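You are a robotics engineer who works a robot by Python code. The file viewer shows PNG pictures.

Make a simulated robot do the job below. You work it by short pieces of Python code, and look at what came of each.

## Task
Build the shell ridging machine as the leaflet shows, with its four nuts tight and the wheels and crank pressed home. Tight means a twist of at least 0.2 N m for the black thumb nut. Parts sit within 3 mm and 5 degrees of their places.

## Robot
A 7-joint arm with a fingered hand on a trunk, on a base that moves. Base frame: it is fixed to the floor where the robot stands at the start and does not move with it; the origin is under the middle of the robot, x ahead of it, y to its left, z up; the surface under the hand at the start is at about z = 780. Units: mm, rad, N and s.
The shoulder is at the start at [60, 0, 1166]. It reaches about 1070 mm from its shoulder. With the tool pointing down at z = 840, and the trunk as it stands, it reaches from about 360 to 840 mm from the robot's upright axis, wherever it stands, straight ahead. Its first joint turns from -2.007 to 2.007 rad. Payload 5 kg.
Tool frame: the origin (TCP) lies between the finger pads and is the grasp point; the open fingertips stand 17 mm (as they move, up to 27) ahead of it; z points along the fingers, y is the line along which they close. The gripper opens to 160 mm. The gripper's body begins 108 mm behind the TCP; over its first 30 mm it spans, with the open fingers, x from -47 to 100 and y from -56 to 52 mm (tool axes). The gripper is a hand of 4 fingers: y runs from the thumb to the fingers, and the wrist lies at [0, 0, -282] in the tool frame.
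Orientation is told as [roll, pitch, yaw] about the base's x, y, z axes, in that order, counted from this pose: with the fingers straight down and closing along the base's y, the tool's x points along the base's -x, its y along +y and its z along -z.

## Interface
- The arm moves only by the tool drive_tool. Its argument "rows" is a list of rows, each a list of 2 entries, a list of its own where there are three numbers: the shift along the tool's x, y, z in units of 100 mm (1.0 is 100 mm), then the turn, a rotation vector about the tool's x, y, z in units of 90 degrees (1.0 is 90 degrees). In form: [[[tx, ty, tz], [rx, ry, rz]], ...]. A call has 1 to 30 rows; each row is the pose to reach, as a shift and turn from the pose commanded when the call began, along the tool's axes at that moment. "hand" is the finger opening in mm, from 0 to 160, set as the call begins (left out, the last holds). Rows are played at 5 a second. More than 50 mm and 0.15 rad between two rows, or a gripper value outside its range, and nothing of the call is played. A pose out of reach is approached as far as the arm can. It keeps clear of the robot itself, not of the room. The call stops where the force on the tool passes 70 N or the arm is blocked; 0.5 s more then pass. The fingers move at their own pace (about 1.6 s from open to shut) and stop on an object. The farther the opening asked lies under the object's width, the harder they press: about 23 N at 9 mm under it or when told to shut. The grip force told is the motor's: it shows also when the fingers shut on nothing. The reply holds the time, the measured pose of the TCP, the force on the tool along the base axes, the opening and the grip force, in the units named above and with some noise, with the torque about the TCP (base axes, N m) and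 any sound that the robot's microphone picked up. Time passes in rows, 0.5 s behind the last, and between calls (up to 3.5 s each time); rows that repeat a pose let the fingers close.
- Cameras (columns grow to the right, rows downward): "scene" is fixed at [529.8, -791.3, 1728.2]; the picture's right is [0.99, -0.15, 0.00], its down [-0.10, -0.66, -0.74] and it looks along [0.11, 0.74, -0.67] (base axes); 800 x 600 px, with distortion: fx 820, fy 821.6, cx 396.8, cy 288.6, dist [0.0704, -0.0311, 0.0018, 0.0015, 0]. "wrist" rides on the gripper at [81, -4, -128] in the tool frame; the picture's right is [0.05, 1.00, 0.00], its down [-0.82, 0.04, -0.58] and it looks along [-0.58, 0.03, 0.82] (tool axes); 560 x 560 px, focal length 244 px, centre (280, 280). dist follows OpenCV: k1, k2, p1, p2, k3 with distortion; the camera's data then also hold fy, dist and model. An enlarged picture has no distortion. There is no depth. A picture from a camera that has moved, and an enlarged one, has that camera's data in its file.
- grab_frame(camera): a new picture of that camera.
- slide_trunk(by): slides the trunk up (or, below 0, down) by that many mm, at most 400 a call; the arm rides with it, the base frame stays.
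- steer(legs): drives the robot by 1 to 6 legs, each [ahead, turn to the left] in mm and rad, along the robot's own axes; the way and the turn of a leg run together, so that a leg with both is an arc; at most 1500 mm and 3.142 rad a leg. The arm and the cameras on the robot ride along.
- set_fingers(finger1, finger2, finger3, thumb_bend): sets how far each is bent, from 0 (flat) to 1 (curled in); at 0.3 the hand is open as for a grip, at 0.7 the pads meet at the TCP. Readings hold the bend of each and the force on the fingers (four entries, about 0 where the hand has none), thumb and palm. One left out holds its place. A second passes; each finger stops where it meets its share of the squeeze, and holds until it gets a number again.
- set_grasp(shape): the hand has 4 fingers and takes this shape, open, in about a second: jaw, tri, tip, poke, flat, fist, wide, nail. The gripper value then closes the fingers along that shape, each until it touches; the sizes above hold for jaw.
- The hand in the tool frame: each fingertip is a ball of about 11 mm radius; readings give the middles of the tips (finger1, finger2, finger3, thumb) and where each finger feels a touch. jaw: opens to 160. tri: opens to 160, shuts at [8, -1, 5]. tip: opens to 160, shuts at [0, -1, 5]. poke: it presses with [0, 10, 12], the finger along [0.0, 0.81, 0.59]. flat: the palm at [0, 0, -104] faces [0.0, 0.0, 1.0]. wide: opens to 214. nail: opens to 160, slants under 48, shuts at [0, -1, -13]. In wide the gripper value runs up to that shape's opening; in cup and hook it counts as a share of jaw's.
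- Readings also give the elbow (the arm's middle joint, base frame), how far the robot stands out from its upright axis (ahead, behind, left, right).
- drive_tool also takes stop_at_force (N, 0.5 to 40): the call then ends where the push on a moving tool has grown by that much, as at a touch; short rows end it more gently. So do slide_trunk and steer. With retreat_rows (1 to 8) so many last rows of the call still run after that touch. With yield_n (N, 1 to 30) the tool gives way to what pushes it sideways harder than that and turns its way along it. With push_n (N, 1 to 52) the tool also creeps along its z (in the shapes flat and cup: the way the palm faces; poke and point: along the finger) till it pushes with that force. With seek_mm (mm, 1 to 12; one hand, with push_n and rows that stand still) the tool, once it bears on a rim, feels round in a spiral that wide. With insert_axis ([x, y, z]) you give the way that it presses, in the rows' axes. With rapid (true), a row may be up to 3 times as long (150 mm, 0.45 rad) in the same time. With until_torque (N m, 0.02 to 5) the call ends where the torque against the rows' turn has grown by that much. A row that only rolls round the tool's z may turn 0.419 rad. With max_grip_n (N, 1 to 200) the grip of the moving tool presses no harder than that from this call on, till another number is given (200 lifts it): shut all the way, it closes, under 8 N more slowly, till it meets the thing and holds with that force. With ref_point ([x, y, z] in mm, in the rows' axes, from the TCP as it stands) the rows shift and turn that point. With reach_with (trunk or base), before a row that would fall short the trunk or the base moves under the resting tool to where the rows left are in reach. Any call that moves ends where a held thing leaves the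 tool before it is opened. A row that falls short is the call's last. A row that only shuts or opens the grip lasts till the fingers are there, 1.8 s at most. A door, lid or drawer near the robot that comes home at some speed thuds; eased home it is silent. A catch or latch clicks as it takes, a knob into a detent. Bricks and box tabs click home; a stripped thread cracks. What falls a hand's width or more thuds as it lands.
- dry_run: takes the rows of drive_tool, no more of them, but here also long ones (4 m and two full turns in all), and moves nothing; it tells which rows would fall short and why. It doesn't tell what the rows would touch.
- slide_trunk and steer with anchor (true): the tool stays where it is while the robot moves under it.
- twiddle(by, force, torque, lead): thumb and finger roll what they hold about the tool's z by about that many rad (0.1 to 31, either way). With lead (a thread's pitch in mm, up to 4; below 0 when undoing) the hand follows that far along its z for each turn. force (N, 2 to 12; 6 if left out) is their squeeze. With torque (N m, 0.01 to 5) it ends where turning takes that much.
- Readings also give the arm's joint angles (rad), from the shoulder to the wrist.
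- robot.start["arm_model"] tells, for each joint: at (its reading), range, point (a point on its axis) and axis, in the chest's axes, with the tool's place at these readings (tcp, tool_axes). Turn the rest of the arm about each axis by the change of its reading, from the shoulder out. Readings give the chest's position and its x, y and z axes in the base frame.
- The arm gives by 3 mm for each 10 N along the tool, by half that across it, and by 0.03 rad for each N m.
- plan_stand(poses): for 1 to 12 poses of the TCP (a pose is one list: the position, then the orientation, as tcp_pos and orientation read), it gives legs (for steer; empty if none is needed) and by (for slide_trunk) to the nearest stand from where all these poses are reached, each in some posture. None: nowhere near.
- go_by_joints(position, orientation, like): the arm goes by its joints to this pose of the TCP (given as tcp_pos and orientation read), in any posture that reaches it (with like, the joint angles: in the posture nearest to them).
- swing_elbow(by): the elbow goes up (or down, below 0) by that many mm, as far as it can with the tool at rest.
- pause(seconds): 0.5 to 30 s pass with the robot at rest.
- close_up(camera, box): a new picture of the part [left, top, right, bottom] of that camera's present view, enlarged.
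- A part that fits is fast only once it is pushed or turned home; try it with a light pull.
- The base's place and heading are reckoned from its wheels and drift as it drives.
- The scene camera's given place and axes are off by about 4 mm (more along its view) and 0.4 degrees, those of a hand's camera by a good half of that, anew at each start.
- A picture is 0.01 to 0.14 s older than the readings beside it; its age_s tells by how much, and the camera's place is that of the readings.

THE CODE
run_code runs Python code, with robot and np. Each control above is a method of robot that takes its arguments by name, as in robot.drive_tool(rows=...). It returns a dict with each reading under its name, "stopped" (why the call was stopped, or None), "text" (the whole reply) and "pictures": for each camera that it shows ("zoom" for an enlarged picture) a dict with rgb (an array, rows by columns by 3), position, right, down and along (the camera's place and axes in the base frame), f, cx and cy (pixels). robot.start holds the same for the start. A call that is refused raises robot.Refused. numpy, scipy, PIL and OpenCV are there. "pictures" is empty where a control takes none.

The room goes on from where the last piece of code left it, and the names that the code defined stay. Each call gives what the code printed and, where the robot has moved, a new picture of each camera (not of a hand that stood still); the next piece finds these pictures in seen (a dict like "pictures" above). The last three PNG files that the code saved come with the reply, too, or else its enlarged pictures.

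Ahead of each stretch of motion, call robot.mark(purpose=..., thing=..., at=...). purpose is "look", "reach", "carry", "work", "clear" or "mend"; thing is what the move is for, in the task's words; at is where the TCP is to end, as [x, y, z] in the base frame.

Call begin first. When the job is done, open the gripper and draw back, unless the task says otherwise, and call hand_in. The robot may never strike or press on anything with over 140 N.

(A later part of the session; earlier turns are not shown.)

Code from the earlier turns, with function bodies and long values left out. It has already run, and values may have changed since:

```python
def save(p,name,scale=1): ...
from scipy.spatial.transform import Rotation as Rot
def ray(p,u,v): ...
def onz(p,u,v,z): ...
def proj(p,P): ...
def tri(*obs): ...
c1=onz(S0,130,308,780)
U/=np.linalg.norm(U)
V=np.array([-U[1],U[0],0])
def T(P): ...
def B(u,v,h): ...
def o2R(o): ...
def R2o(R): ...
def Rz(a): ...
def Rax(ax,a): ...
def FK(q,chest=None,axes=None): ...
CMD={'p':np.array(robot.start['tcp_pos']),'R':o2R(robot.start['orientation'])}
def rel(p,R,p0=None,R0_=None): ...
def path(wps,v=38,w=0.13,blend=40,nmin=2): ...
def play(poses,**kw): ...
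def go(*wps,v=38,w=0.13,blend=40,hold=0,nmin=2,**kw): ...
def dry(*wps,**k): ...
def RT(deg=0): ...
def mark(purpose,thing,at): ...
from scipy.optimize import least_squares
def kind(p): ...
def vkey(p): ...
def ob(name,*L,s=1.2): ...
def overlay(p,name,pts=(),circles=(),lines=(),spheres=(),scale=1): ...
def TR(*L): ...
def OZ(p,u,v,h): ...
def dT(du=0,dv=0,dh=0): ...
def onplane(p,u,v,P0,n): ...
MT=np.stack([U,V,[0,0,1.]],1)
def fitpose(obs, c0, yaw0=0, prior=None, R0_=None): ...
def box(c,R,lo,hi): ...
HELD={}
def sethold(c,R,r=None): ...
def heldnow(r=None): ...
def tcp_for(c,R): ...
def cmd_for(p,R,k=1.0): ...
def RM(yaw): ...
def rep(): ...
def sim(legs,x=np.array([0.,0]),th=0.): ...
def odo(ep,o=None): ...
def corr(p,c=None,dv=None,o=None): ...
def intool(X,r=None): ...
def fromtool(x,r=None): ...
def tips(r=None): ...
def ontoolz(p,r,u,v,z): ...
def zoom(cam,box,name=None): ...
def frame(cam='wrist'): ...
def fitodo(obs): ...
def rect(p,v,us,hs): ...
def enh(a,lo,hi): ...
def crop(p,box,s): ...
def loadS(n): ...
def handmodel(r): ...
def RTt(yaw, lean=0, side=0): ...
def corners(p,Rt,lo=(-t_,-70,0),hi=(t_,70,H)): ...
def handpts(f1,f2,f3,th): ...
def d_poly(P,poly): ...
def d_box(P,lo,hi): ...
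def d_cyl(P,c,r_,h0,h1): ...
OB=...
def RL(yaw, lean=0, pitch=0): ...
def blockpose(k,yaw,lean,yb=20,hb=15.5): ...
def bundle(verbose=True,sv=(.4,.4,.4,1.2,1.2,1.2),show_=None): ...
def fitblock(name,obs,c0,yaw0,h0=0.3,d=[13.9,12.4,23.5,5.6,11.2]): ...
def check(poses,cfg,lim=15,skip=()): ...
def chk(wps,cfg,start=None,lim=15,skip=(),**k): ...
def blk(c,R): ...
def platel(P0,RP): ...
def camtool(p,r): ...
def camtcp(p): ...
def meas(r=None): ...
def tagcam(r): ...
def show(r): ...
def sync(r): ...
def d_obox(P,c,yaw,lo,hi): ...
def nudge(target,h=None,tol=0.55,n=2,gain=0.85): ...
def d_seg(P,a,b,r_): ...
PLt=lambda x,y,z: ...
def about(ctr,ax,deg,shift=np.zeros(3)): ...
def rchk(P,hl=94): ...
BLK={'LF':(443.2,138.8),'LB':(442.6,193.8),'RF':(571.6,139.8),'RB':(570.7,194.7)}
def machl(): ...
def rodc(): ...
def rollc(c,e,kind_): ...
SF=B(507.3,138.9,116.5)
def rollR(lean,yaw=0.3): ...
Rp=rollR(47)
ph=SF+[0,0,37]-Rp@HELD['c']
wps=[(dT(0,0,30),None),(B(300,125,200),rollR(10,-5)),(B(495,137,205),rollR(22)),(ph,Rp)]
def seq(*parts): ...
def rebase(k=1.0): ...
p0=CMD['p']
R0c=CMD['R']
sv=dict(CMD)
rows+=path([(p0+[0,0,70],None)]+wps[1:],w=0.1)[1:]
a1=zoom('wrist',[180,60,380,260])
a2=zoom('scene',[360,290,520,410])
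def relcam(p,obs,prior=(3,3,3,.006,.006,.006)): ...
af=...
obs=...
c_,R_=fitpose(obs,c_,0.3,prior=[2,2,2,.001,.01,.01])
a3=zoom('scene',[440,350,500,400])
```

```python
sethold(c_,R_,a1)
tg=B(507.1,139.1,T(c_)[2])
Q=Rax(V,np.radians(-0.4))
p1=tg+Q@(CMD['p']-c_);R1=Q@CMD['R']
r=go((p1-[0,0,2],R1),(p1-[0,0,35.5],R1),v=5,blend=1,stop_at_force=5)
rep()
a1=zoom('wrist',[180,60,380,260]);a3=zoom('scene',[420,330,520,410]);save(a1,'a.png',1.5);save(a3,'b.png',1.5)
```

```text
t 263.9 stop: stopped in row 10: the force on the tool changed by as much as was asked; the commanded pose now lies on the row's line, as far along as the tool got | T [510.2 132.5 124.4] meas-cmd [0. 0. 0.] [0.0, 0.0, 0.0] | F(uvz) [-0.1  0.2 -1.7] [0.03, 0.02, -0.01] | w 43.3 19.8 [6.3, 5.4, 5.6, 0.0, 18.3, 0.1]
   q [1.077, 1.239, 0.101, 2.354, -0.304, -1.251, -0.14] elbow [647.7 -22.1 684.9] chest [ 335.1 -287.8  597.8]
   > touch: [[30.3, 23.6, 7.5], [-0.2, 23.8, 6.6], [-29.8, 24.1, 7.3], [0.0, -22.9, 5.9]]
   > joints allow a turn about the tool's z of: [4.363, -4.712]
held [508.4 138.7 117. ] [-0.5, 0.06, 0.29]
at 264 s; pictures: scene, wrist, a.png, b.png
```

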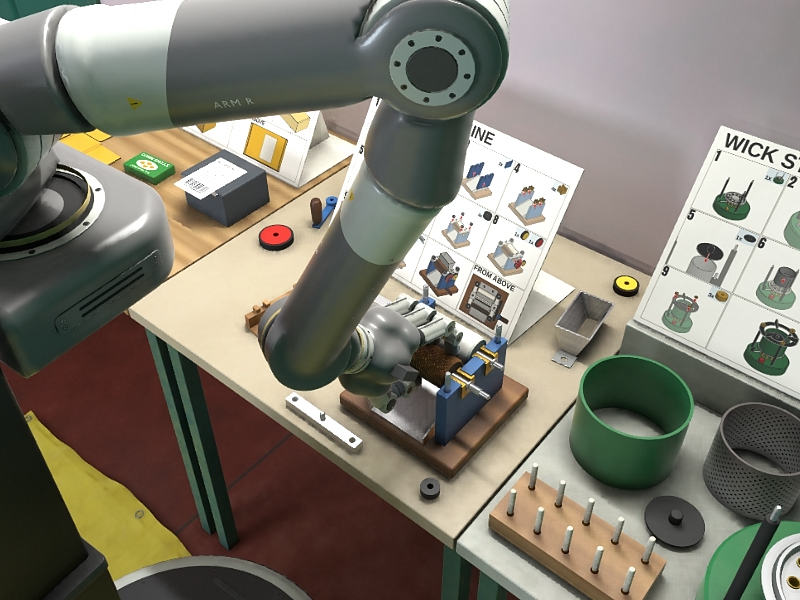

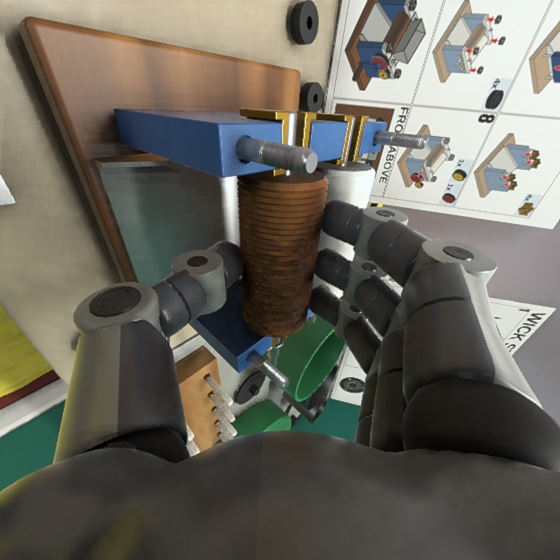

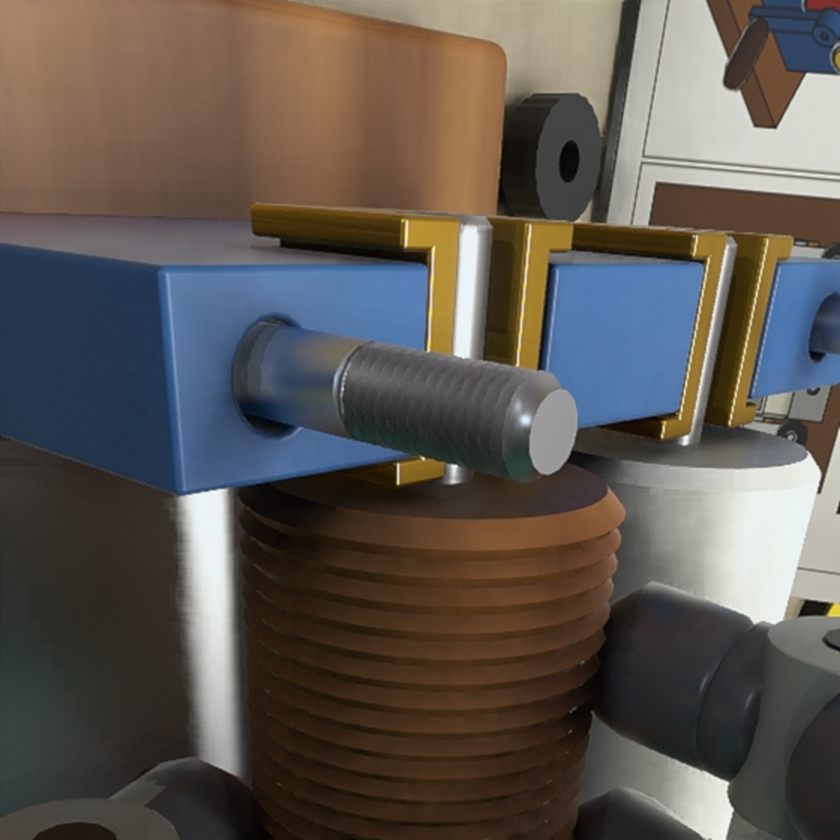

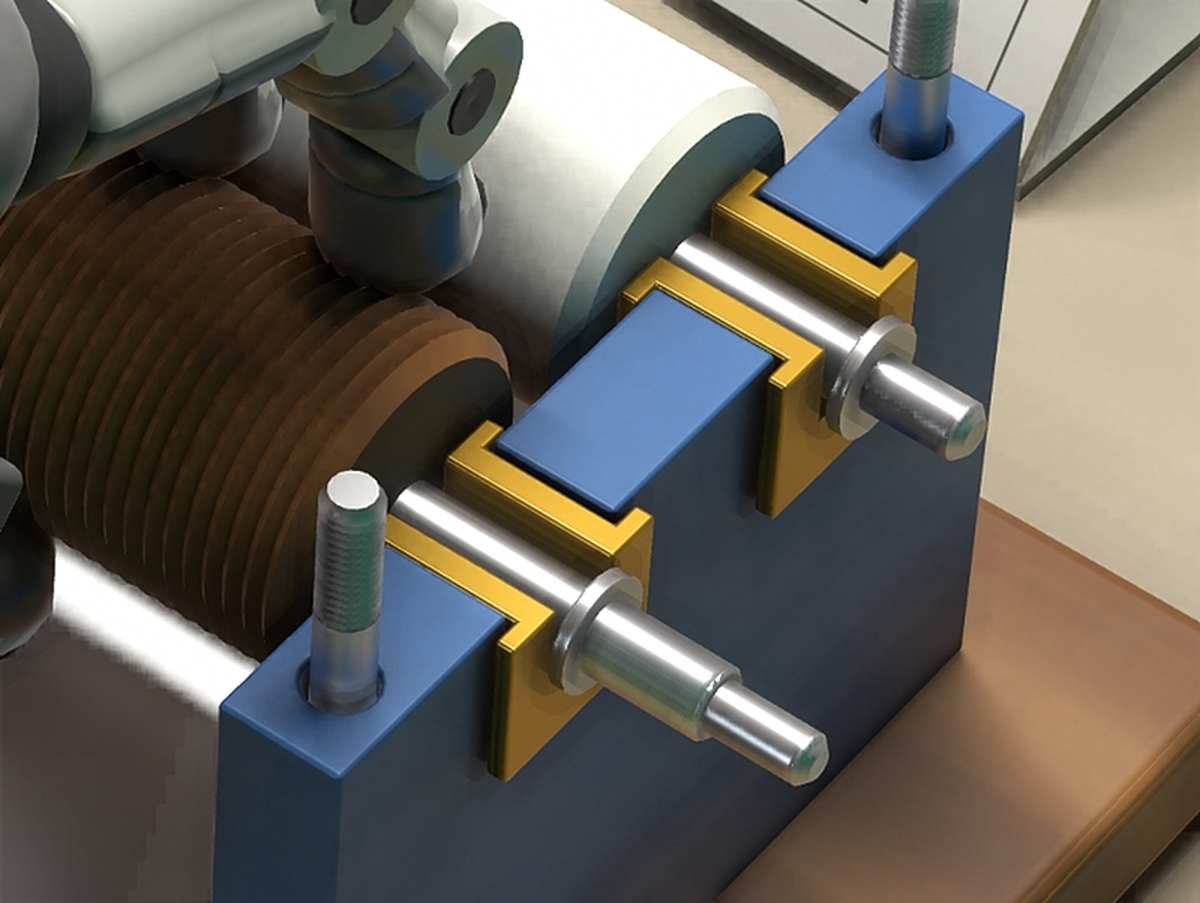

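```python
OB['brown']=lambda P:d_seg(P,(457.5,138.9,116.5),(557.5,139.3,116.5),24)
def barl(c,R): return box(c,R,(-70,-9,-6),(70,9,6))
def barc(c,R): return [(c+R@np.array([x,0,6]),R[:,2],5) for x in (-58.3,58.3)]+[(c+R@np.array([0,0,z]),R[:,2],r_) for z,r_ in ((6,3.5),(20,2.5))]
cF=B(410.4,29.55,6.5);RF=RM(-0.44)
a2=zoom('scene',[275,365,405,460]);overlay(a2,'a.png',lines=barl(cF,RF)+box(B(507,166,24.5),RM(.55),(-104,-94,-24),(104,94,0)),circles=barc(cF,RF),scale=1.7)
OB['barF']=lambda P:d_obox(P,(410.4,29.55,0),-0.44,(-70,-9,0),(70,9,12.5))
Rg=RT(-270.44);pg=B(391,29.7,18)
back=CMD['p']-CMD['R'][:,2]*42
wps=[(back,None),(B(505,45,150),RL(-110,15)),(B(450,25,125),RT(-190)),(B(391,29.7,85),Rg),(B(391,29.7,45),Rg)]
chk(wps,(39,39,39,-41));chk([(pg,Rg)],(24,24,24,-26),start=wps[-1])
dry(*wps,(pg,Rg),w=0.14)
```

```text
clear: {'white': (10.3, 'f1', [510.0, 131.0, 125.0]), 'brown': (4.1, 'thumb', [510.0, 131.0, 125.0]), 'base': (8.7, 'thumb', [391.0, 30.0, 45.0])}
clear: {'base': (2.8, 'thumb', [391.0, 30.0, 18.0]), 'barF': (4.5, 'f2', [391.0, 30.0, 18.0]), 'table': (1.2, 'f1', [391.0, 30.0, 18.0]), 'plateL': (10.7, 'palm', [391.0, 30.0, 18.0])}
30 every row is in reach
at 264 s; pictures: scene, wrist, a.png
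```

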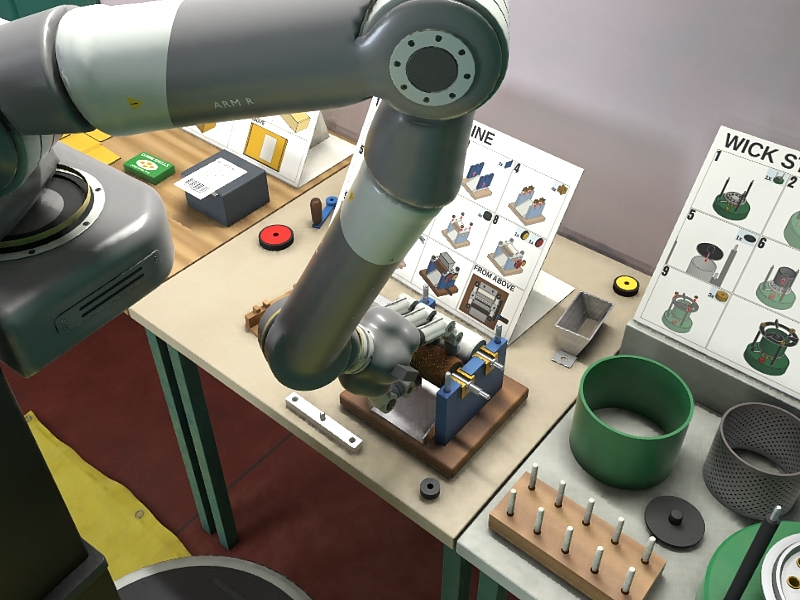

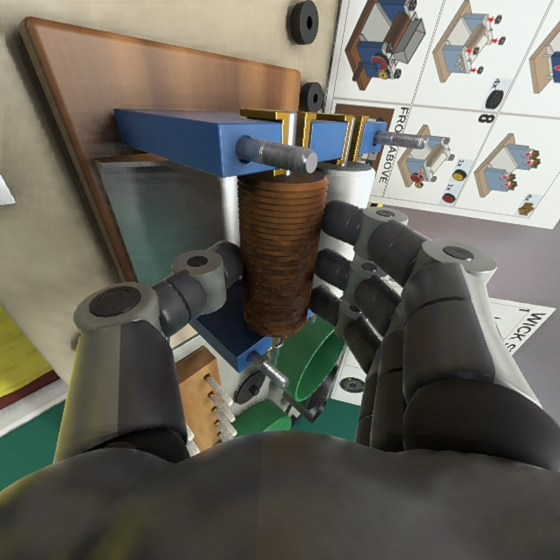

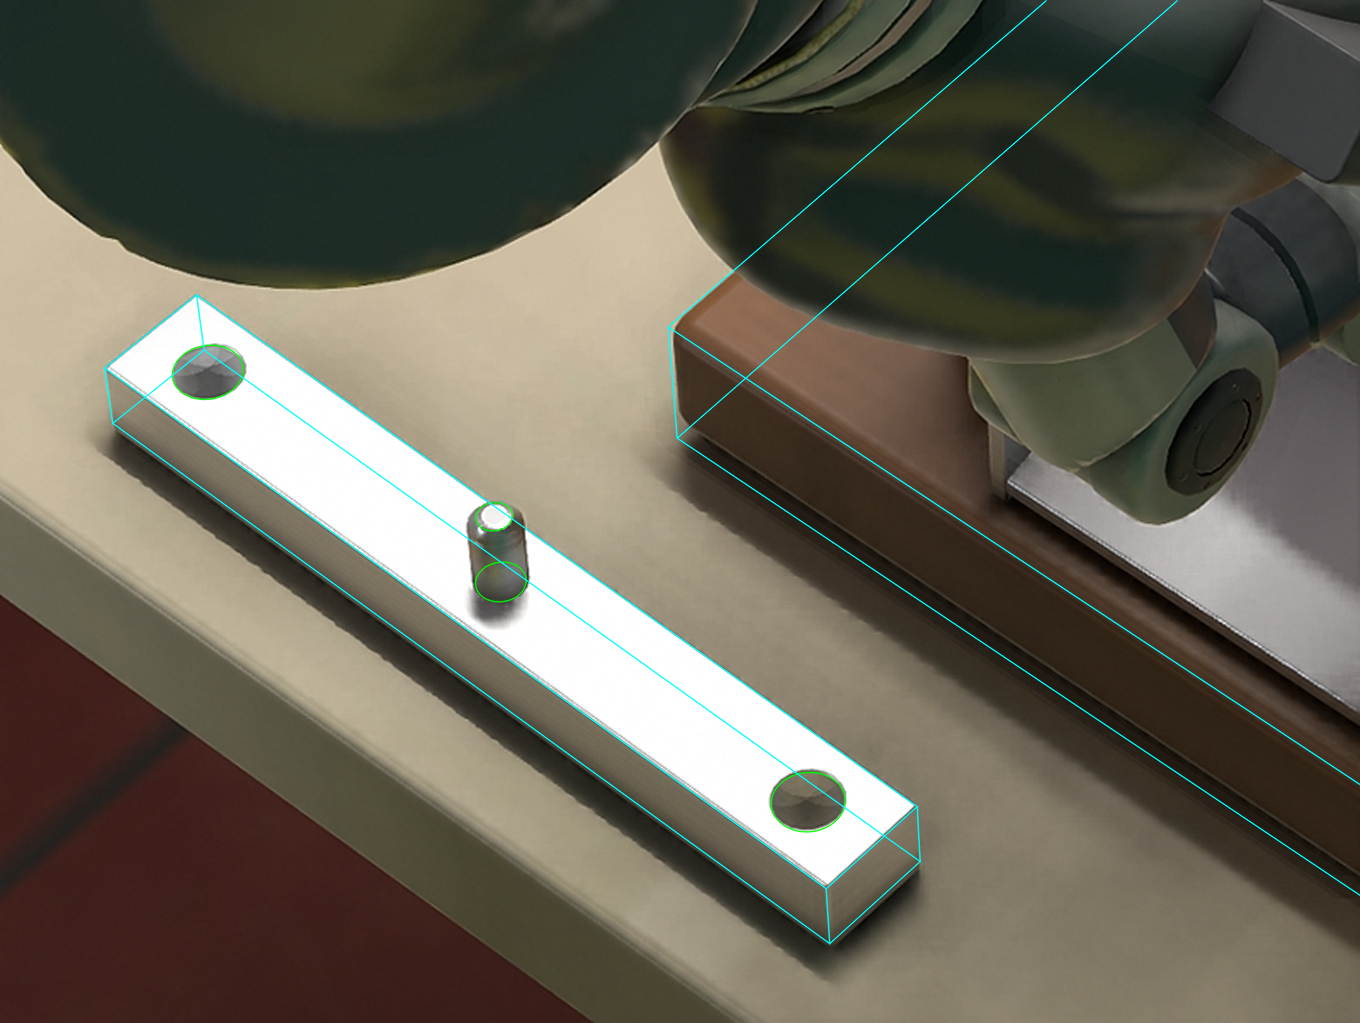

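```python
mark('clear','brown roller',back)
r=play([(dT(0,0,-0.8),CMD['R'])]*4,hand=58)
if r['gripper_width']>54:
    back=CMD['p']-CMD['R'][:,2]*42;pg=B(410.4,29.2,18)
    wps=[(back,None),(B(505,45,150),RL(-110,15)),(B(460,22,128),RT(-190)),(B(410.4,24,90),Rg),(B(410.4,28,45),Rg)]
    m=chk(wps,(39,39,39,-41),skip=('brown','white','base','barF'))
    P=path(wps,w=0.14);n=5
    if m>6:
        r=play(P[:n])
        mark('reach','bar',pg)
        r=play(P[n:],hand=25,max_grip_n=18);print(r['fingertips'])
        a1=zoom('wrist',[130,80,430,380]);a2=zoom('scene',[275,365,405,460],'b.png')
        overlay(a1,'a.png',lines=barl(cF,RF)+box(B(507,166,24.5),RM(.55),(-104,-94,-24),(104,94,0)),circles=barc(cF,RF),scale=2)
```

```text
t 265.6 stop: None | T [508.3 132.1 124.2] meas-cmd [-1.9 -0.4  0.6] [0.03, 0.06, -0.02] | F(uvz) [-0.1  0.9 -0.1] [0.02, 0.01, 0.01] | w 57.5 0.1 [0.1, 0.0, 0.0, 0.1, 0.0, 0.1]
   q [1.077, 1.243, 0.101, 2.354, -0.3, -1.257, -0.143] elbow [649.2 -21.6 682.7] chest [ 335.2 -287.9  597.8]
   > mean force: [-0.13, 0.0, 0.04]
   > joints allow a turn about the tool's z of: [4.363, -4.712]
clear: {'plateL': (8.9, 'thumb', [410.0, 28.0, 45.0]), 'rodFL': (14.8, 'thumb', [416.0, 24.0, 88.0])}
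t 267.0 stop: None | T [506.   66.3 150.1] meas-cmd [-0.9 -2.1 -0.8] [0.41, 0.19, -0.03] | F(uvz) [ 0.6 -0.4 -0.3] [-0.0, 0.06, -0.02] | w 57.6 0.1 [0.0, 0.0, 0.0, 0.0, 0.1, 0.1]
   q [0.96, 0.997, 0.093, 2.543, -0.068, -0.949, -0.113] elbow [595.8  -7.1 772. ] chest [ 334.7 -287.7  597.8]
   > joints allow a turn about the tool's z of: [4.538, -4.887]
t 272.5 stop: None | T [411.   28.8  44.6] meas-cmd [ 0.6  0.8 -0.4] [0.16, 0.14, 0.11] | F(uvz) [ 0.5  0.4 -0.5] [0.03, -0.03, 0.03] | w 24.7 0.1 [0.0, 0.1, 0.1, 0.0, 0.0, 0.1]
   q [1.105, 1.37, 0.522, 2.311, 1.063, -0.819, 1.735] elbow [653.4 -17.2 638.5] chest [ 334.9 -287.7  597.3]
   > joints allow a turn about the tool's z of: [1.571, -6.283]
[[30.0, 23.2, 7.2], [0.0, 23.1, 5.9], [-30.0, 22.3, 6.7], [0.6, -26.1, 4.0]]
at 272 s; pictures: scene, wrist, b.png, a.png
```

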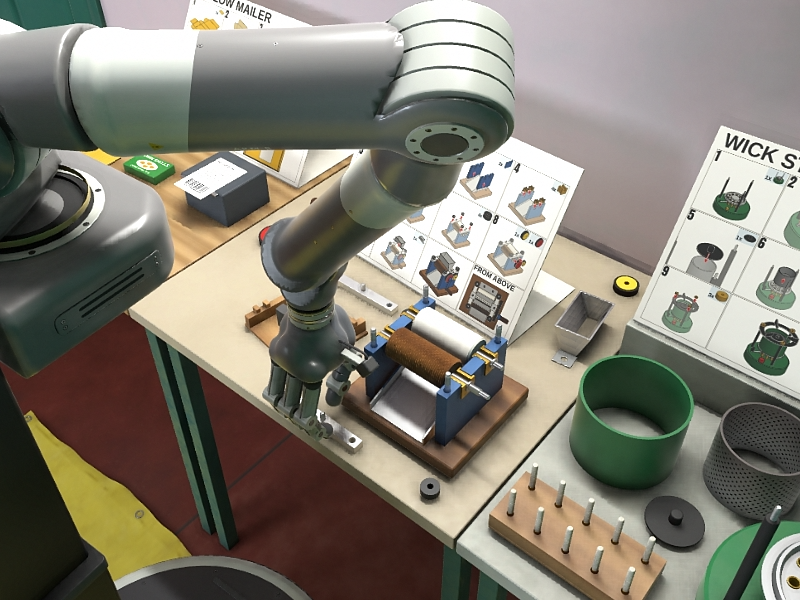

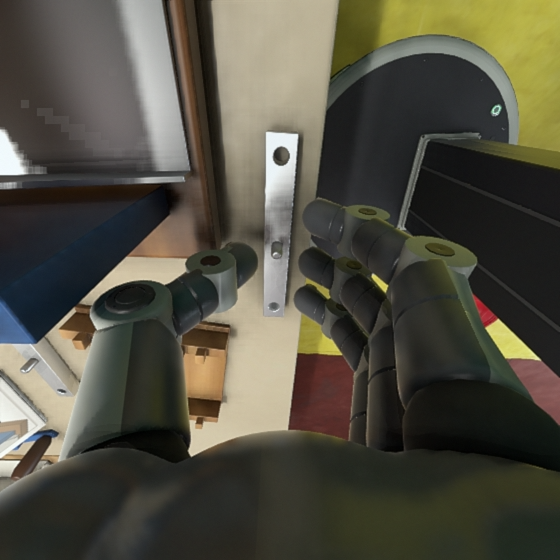

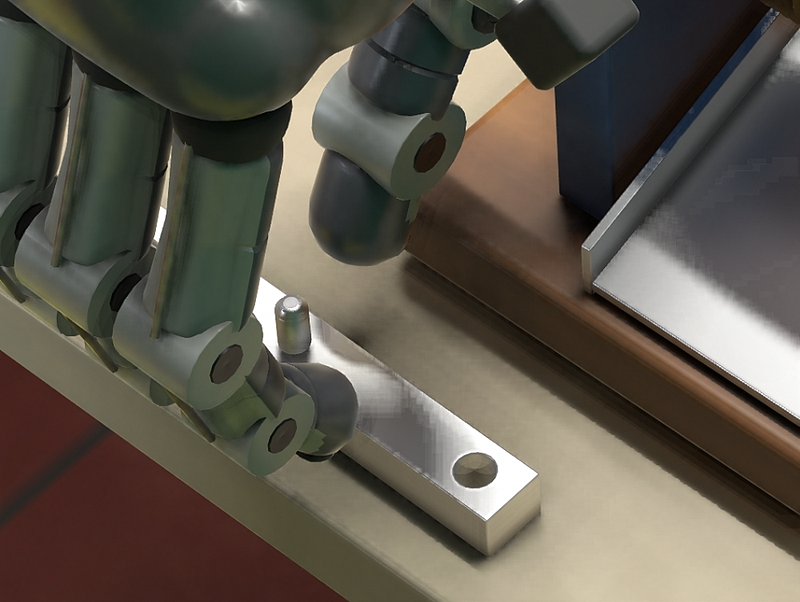

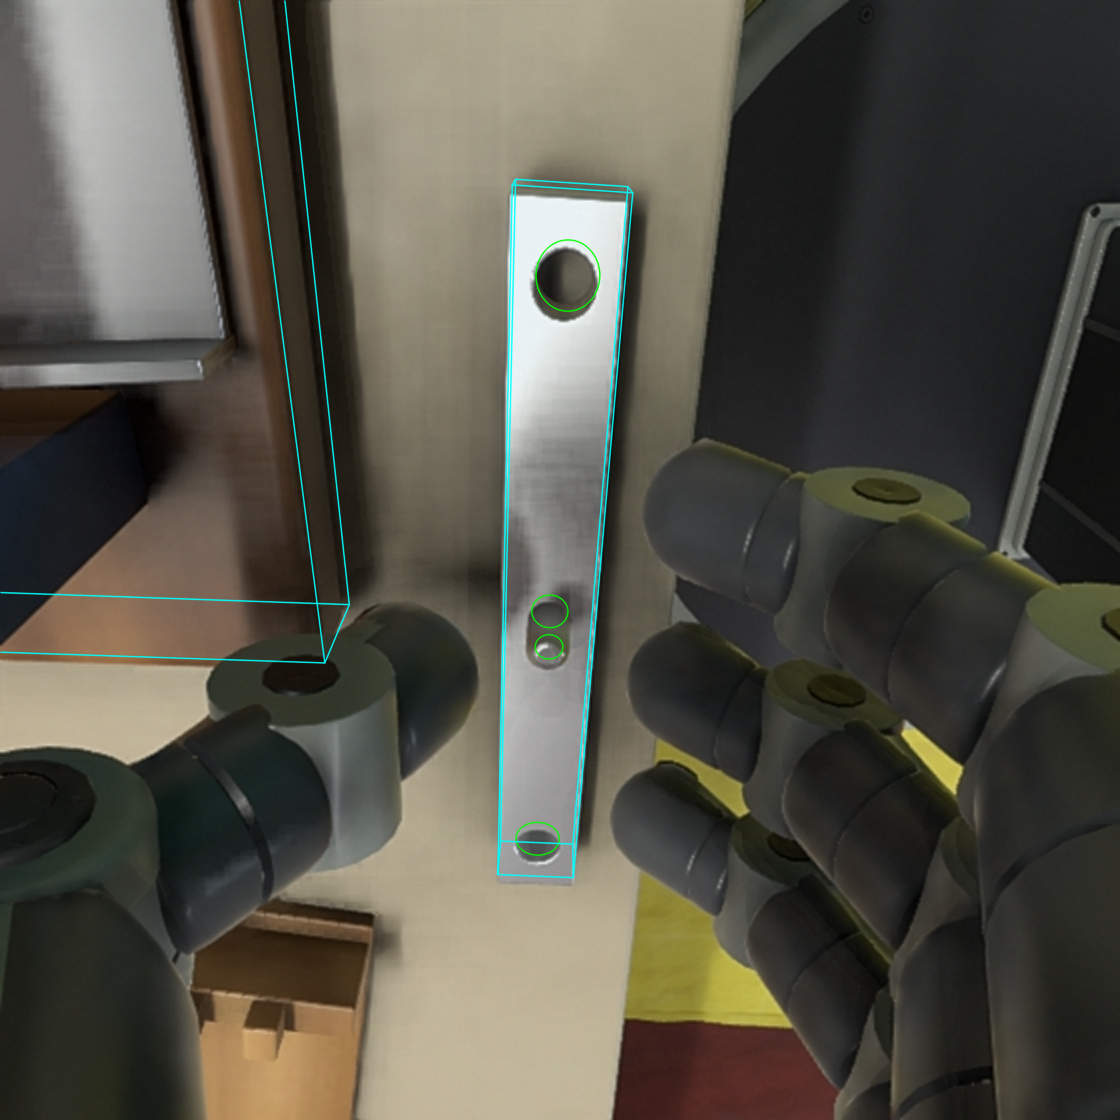

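```python
obs=[((58.3,0,6),a1,565/2,284/2),((-58.3,0,6),a1,537/2,846/2),((0,0,20),a1,547/2,651/2),((70,9,6),a1,511/2,195/2),((70,-9,6),a1,627/2,202/2),((-70,9,6),a1,498/2,882/2),((-70,-9,6),a1,573/2,884/2)]
c_,R_=fitpose(obs,cF,-0.44,prior=[3,3,2,.003,.005,.02])
pc,Rc=camtcp(a1);ct=Rc.T@(c_-pc);ax=Rc.T@R_[:,0];print('bar in tool',ct,np.round(ax,3).tolist())
d=ct-[0,-2.2,11.3];Rb=CMD['R']@Rax([0,0,1],ax[1])
pg=CMD['p']+CMD['R']@d
r=go((CMD['p']+CMD['R']@np.array([d[0],d[1],5]),Rb),(pg,Rb),v=6,blend=3,stop_at_force=4);print(r['touch'],r['fingertips'])
a1=zoom('wrist',[130,80,430,380],'a.png');a2=zoom('scene',[285,385,385,460],'b.png')
```

```text
fit [409.1  29.6   7.1] rot about U,V,Z deg [-0.0, 0.32, 0.22] res [0.4 0.5 1.3 1.1 1.  0.7 0.2]
bar in tool [-1.8 -0.6 37.5] [1.0, -0.002, 0.003]
t 274.7 stop: stopped in row 7: the force on the tool changed by as much as was asked; the commanded pose now lies on the row's line, as far along as the tool got | T [407.3  26.4  19.7] meas-cmd [0. 0. 0.] [0.0, 0.0, 0.0] | F(uvz) [ 0.2 -1.1  2.3] [0.08, 0.01, 0.02] | w 23.6 0.1 [0.0, 0.0, 0.0, 0.0, 1.0, 0.0]
   q [1.096, 1.435, 0.501, 2.269, 1.019, -0.833, 1.761] elbow [652.8 -12.4 617.7] chest [ 334.8 -289.4  596.6]
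   > touch: [-, -, -, [-0.6, -43.9, -6.2]]
   > joints allow a turn about the tool's z of: [1.571, -6.283]
[None, None, None, [-0.6, -43.9, -6.2]] [[30.0, 23.2, 7.2], [0.0, 23.1, 5.9], [-30.0, 22.3, 6.7], [0.6, -26.1, 4.0]]
at 275 s; pictures: scene, wrist, a.png, b.png
```

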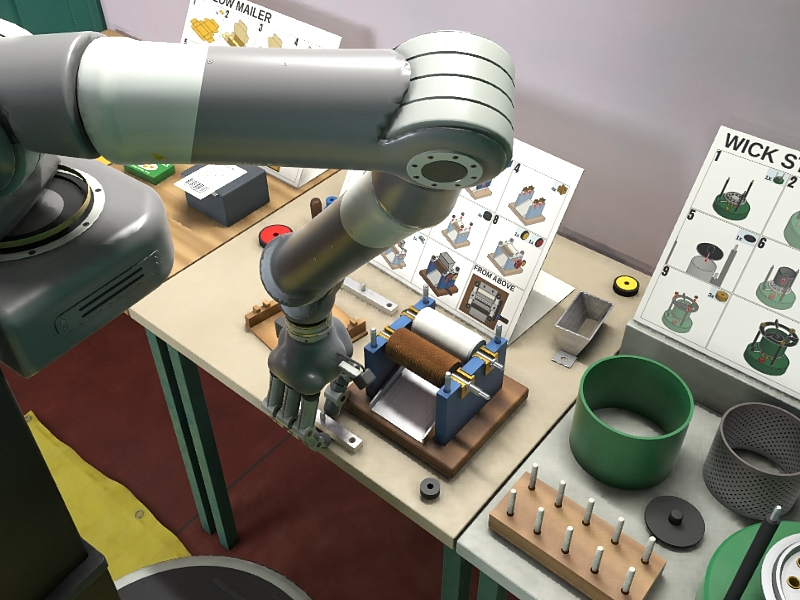

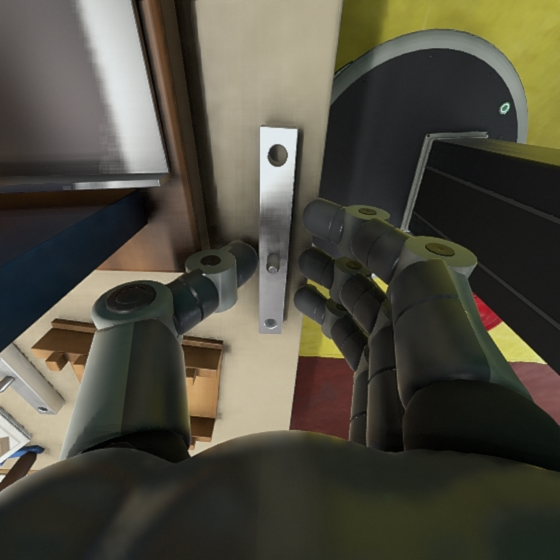

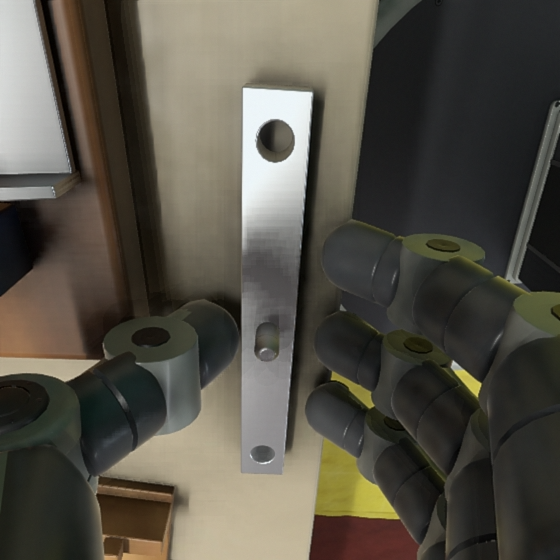

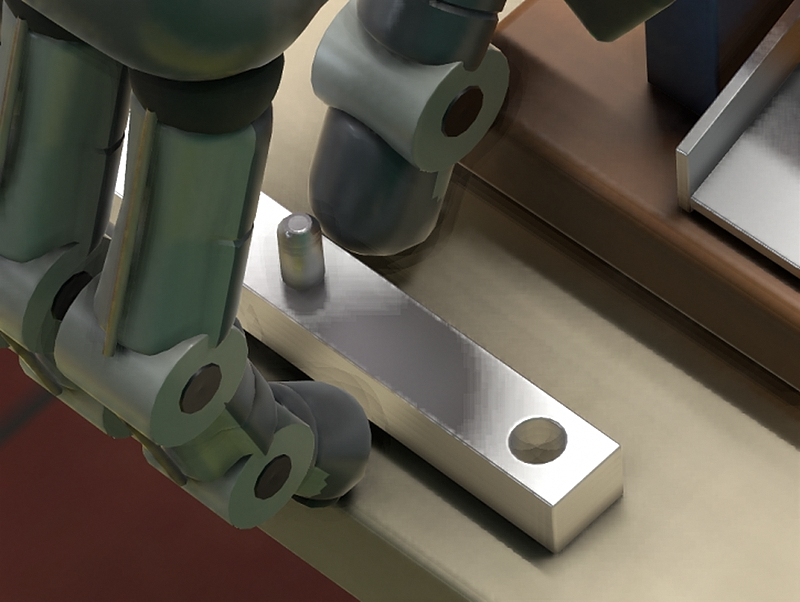

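```python
p0=CMD['p']
r=play([(p0,CMD['R']),(p0-[0,0,1.6],CMD['R'])],hand=19)
if not r['stopped']:
    r=play([(CMD['p'],CMD['R'])]*3,hand=7,max_grip_n=18);print(r['fingertips'])
    a1=zoom('wrist',[130,80,430,380],'a.png');a2=zoom('scene',[285,385,385,460],'b.png')
```

```text
t 276.1 stop: None | T [406.9  26.9  19.8] meas-cmd [-0.4  0.5  1.7] [-0.1, 0.11, 0.01] | F(uvz) [ 0.2 -0.8  1.2] [0.02, -0.02, -0.01] | w 19.2 3.2 [0.8, 0.3, 0.7, 0.1, 1.3, 0.1]
   q [1.093, 1.435, 0.501, 2.265, 1.023, -0.833, 1.759] elbow [651.4  -9.6 614.5] chest [ 334.8 -289.4  596.7]
   > touch: [[30.4, 10.1, 6.2], [-0.1, 10.0, 5.7], [-30.1, 10.0, 5.6], [-0.2, -8.2, 5.6]]
   > joints allow a turn about the tool's z of: [1.571, -6.283]
t 277.1 stop: None | T [406.8  27.2  19.4] meas-cmd [-0.5  0.8  1.3] [-0.12, 0.12, 0.02] | F(uvz) [-0.3 -0.   0.2] [-0.05, -0.01, 0.01] | w 16.6 18.5 [4.7, 4.3, 4.8, 0.0, 13.3, 0.0]
   q [1.091, 1.436, 0.501, 2.265, 1.023, -0.831, 1.758] elbow [649.  -11.  612.8] chest [ 334.8 -289.3  596.7]
   > mean force: [-0.19, -0.48, 0.95]
   > touch: [[30.3, 10.3, 5.4], [0.9, 10.1, 5.7], [-30.3, 9.7, 6.7], [-0.4, -7.8, 4.8]]
   > joints allow a turn about the tool's z of: [1.571, -6.283]
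[[30.4, 18.0, 6.0], [0.3, 17.9, 5.1], [-29.9, 18.0, 6.3], [-0.5, -17.9, 2.6]]
at 277 s; pictures: scene, wrist, a.png, b.png
```

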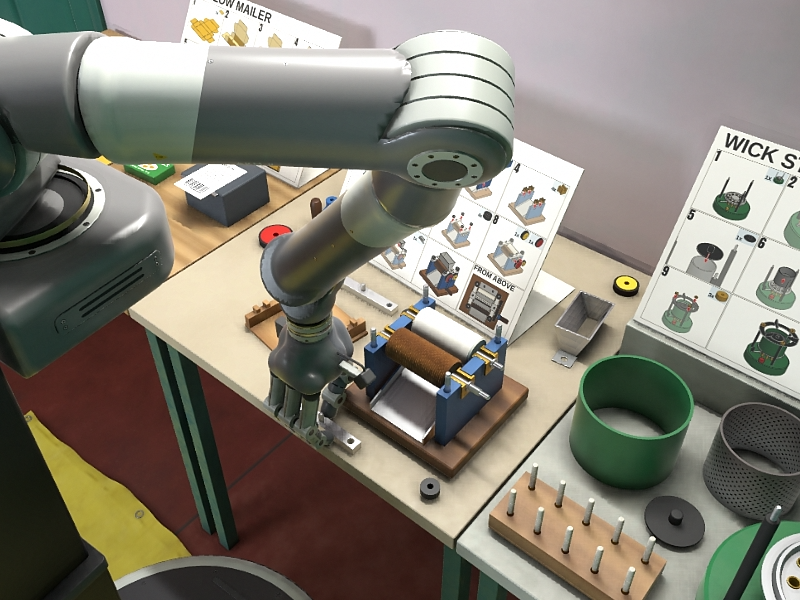

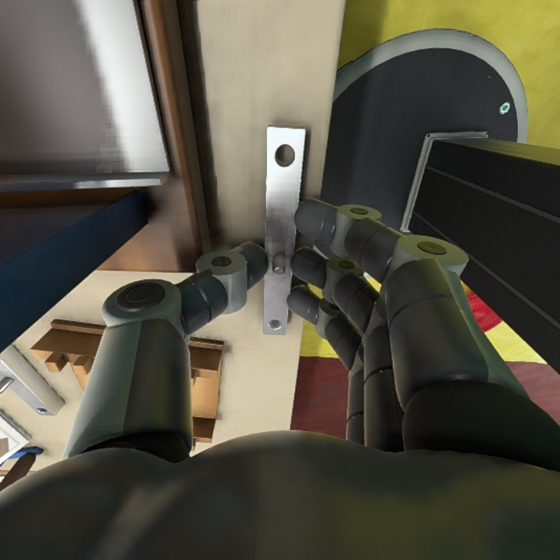

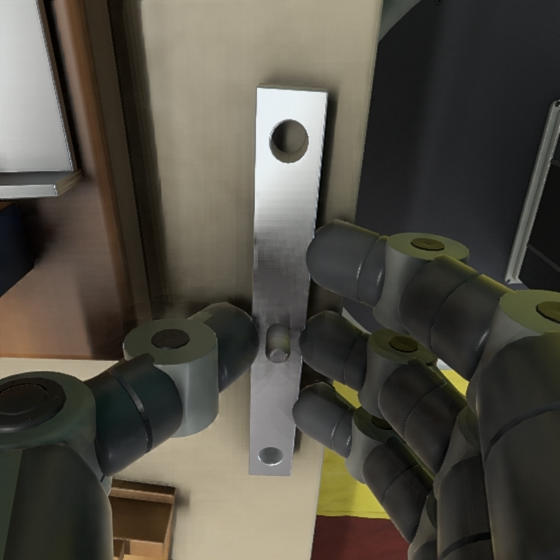

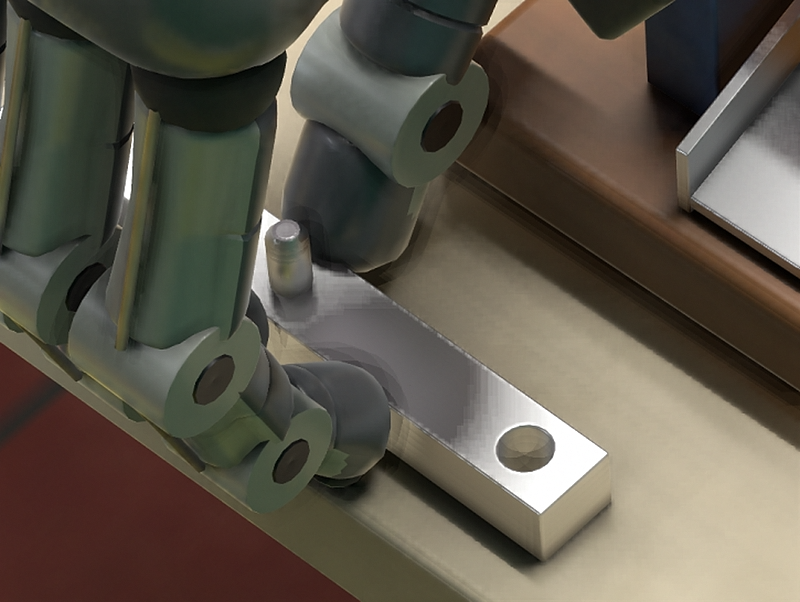

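```python
obs=[((58.3,0,6),a1,289,141),((-58.3,0,6),a1,270.5,456),((0,0,20),a1,277.5,354),((70,9,6),a1,258,87),((70,-9,6),a1,327,92),((-70,9,6),a1,249,475),((-70,-9,6),a1,290,476)]
c_,R_=fitpose(obs,cF,-0.44,prior=[3,3,2,.001,.005,.02]);sethold(c_,R_,a1);print(HELD['c'],HELD['R'].round(3).tolist())
def ochk(P,S,names=None,lim=15):
    best={}
    for p,R in P:
        pts=(p+R@HELD['c']+S[:,:3]@(R@HELD['R']).T-c1)@MT
        for n in (names or OB):
            d=(OB[n](pts)-S[:,3]).min()
            if d<best.get(n,(lim,))[0]: best[n]=(round(float(d),1),T(p).round().tolist())
    print('held part',best);return min([b[0] for b in best.values()]+[lim])
SBAR=np.array([(x,y,z,0) for x in np.linspace(-70,70,29) for y in (-9,0,9) for z in (-6,6)])
OB.pop('barF',None)
ph,Rp=tcp_for(B(571.35,166.6,170),RM(90.35))
rebase(0.5)
p0=CMD['p'];R0c=CMD['R'];rows=[(p0+[0,0,z],R0c) for z in (2,7,16)]
sv=dict(CMD);CMD['p']=rows[-1][0]
wps=[(B(420,22,110),RT(-265)),(B(520,25,180),RT(-222)),(ph+[0,0,16]-V*25,Rp),(ph,Rp)]
rows+=path(wps,w=0.11)[1:];CMD.update(sv)
m=min(ochk(rows[3:],SBAR),check(rows[3:],(18,18,18,-18)))
print(robot.dry_run(rows=[rel(p,R) for p,R in rows])['text'][:200])
if m>5:
    mark('carry','bar',ph-[0,0,35])
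    r=play(rows)
    a1=zoom('wrist',[180,90,380,290]);a2=zoom('scene',[420,300,540,400])
    c_,R_=heldnow(a1);print(T(c_))
    overlay(a1,'a.png',lines=barl(c_,R_)+machl(),circles=barc(c_,R_)+rodc(),scale=2);overlay(a2,'b.png',lines=barl(c_,R_),circles=barc(c_,R_)+rodc(),scale=1.7)
```

```text
fit [408.9  26.6   6.7] rot about U,V,Z deg [0.0, 0.43, 0.07] res [0.4 0.5 1.  1.7 1.2 1.  0.5]
[ 2.1  0.6 12.7] [[1.0, 0.001, 0.004], [0.001, -1.0, -0.005], [0.004, 0.005, -1.0]]
held part {'rodFR': (8.0, [525.0, 43.0, 181.0]), 'rodBR': (8.0, [571.0, 164.0, 183.0])}
clear: {'plateL': (13.0, 'thumb', [413.0, 24.0, 71.0])}
every row is in reach
fingertips at the last pose, as now bent (base frame): [[783.0, -49.0, 957.0], [761.0, -68.0, 957.0], [738.0, -88.0, 957.0], [737.0, -41.0, 960.0]]
t 281.8 stop: None | T [570.  164.2 182.8] meas-cmd [-0.8 -0.2  0.1] [0.03, -0.06, 0.23] | F(uvz) [-0.2  1.3 -1.4] [-0.01, -0.02, -0.02] | w 16.0 18.2 [5.0, 4.0, 4.8, 0.0, 13.1, 0.0]
   q [0.29, 0.885, -0.394, 2.009, 0.723, 0.482, 0.169] elbow [413.5  83.8 811. ] chest [ 335.  -289.3  596.2]
   > touch: [[30.4, 10.3, 6.0], [0.1, 8.9, 5.9], [-29.6, 10.9, 5.5], [-0.4, -7.6, 5.4]]
   > joints allow a turn about the tool's z of: [3.316, -4.712]
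[570.6 166.4 170.1]
at 282 s; pictures: scene, wrist, a.png, b.png
```

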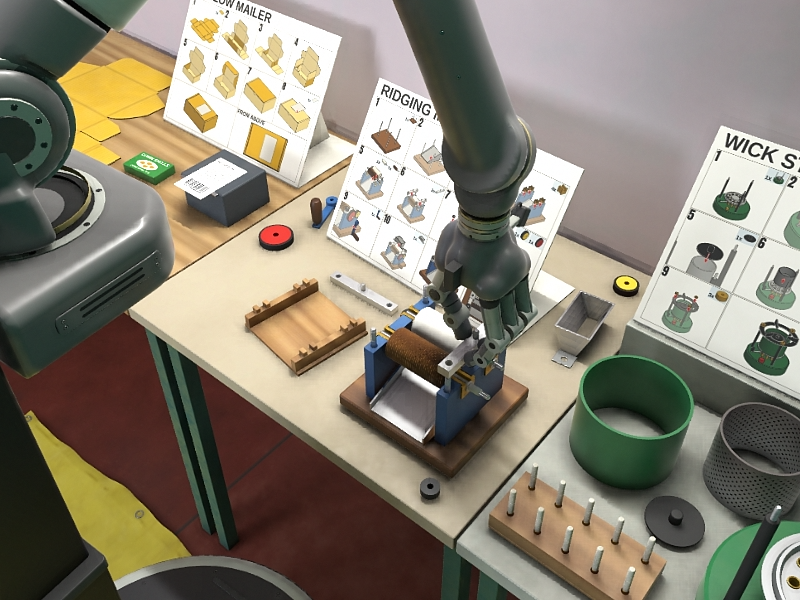

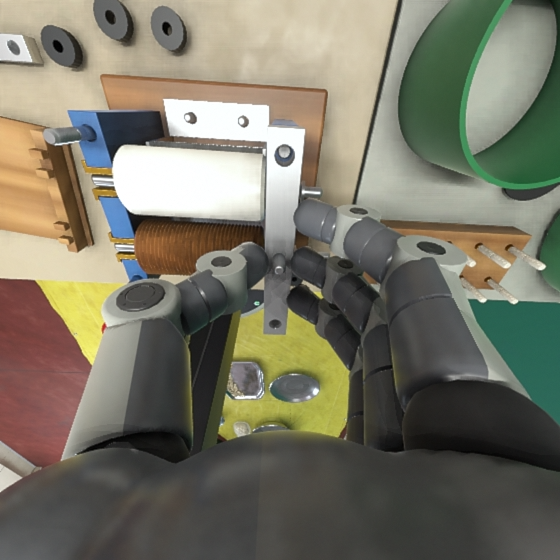

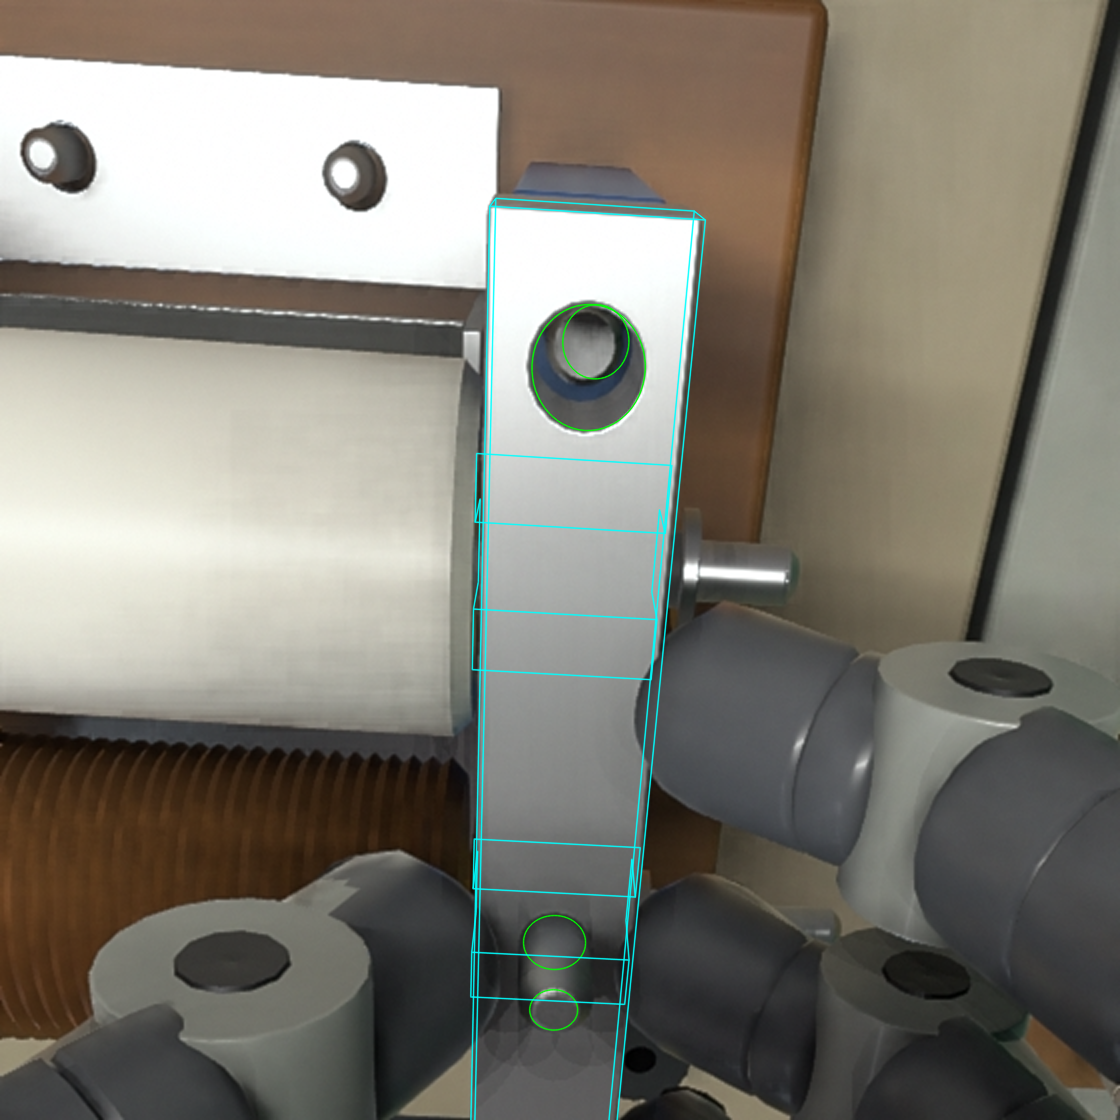

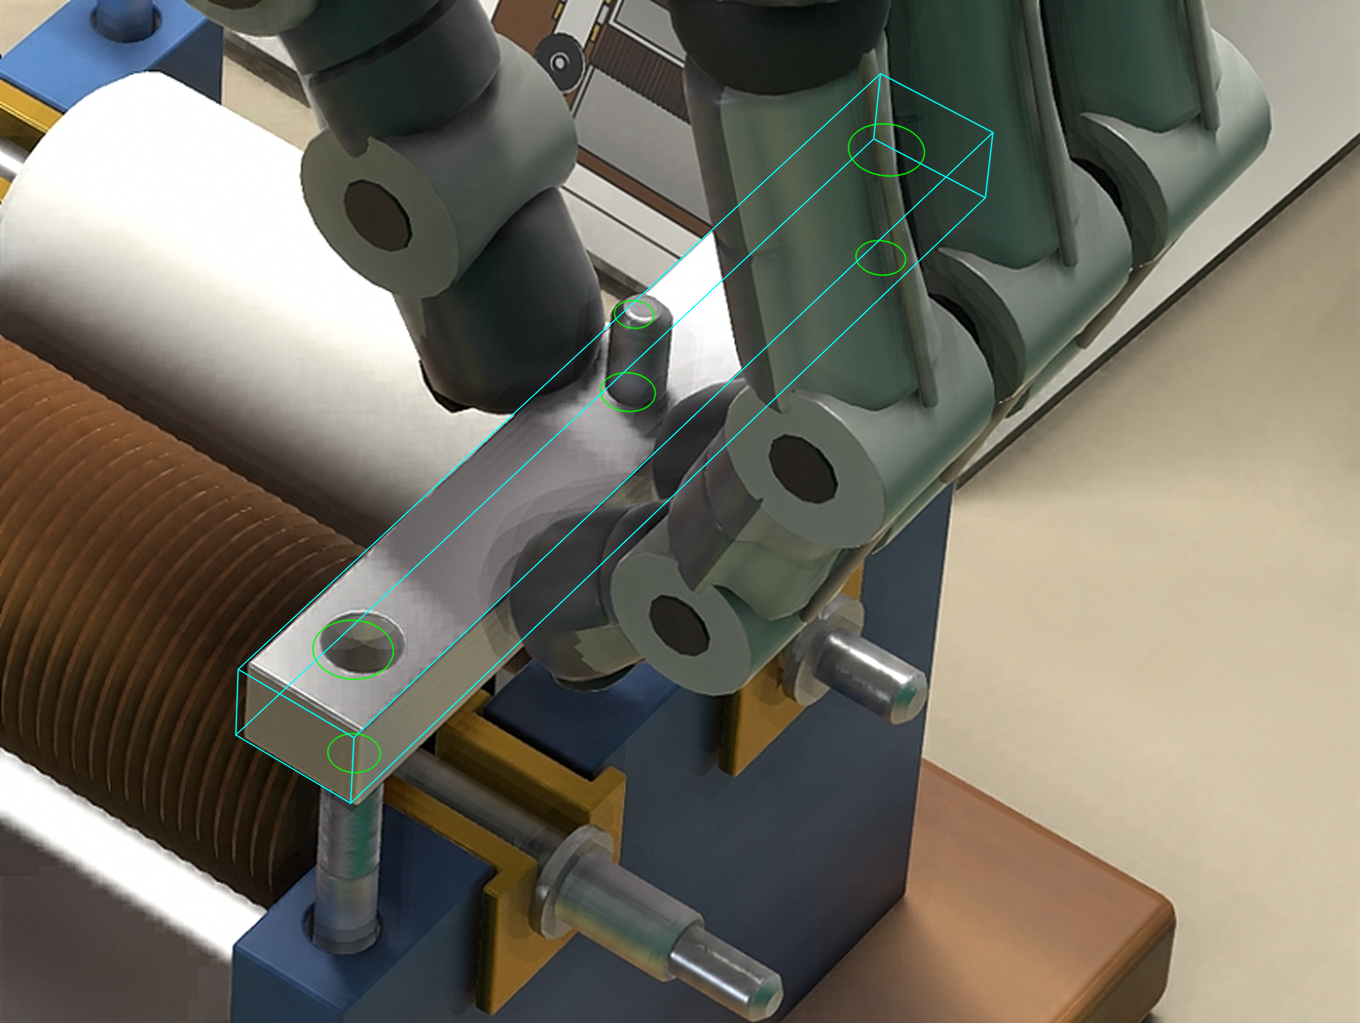

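```python
p0=CMD['p']+0.1*U-0.3*V
rows=[(p0-[0,0,z],CMD['R']) for z in (2,5,8,12,17,22,27,31,34,36,37.5)]
r=play(rows,stop_at_force=4);rep();print(r['touch'])
a1=zoom('wrist',[180,90,380,290],'a.png');a2=zoom('scene',[420,320,540,420]);save(a2,'b.png',1.5)
```

```text
t 284.5 stop: stopped in row 11: the force on the tool changed by as much as was asked; the commanded pose now lies on the row's line, as far along as the tool got | T [570.  165.2 149.9] meas-cmd [0. 0. 0.] [0.0, 0.0, 0.0] | F(uvz) [ 0.1 -1.  -1.9] [-0.01, 0.01, 0.01] | w 16.0 18.2 [5.3, 4.1, 5.2, 0.0, 14.0, 0.1]
   q [0.339, 0.953, -0.335, 1.977, 0.78, 0.417, 0.145] elbow [431.   92.2 789.3] chest [ 334.9 -289.2  596.1]
   > touch: [[29.9, 10.1, 6.0], [-1.1, 9.7, 6.4], [-29.9, 9.8, 6.0], [0.2, -8.2, 5.9]]
   > joints allow a turn about the tool's z of: [3.316, -4.712]
held [570.6 167.4 137.2] [0.04, -0.23, 90.58]
[[29.9, 10.1, 6.0], [-1.1, 9.7, 6.4], [-29.9, 9.8, 6.0], [0.2, -8.2, 5.9]]
at 284 s; pictures: scene, wrist, a.png, b.png
```

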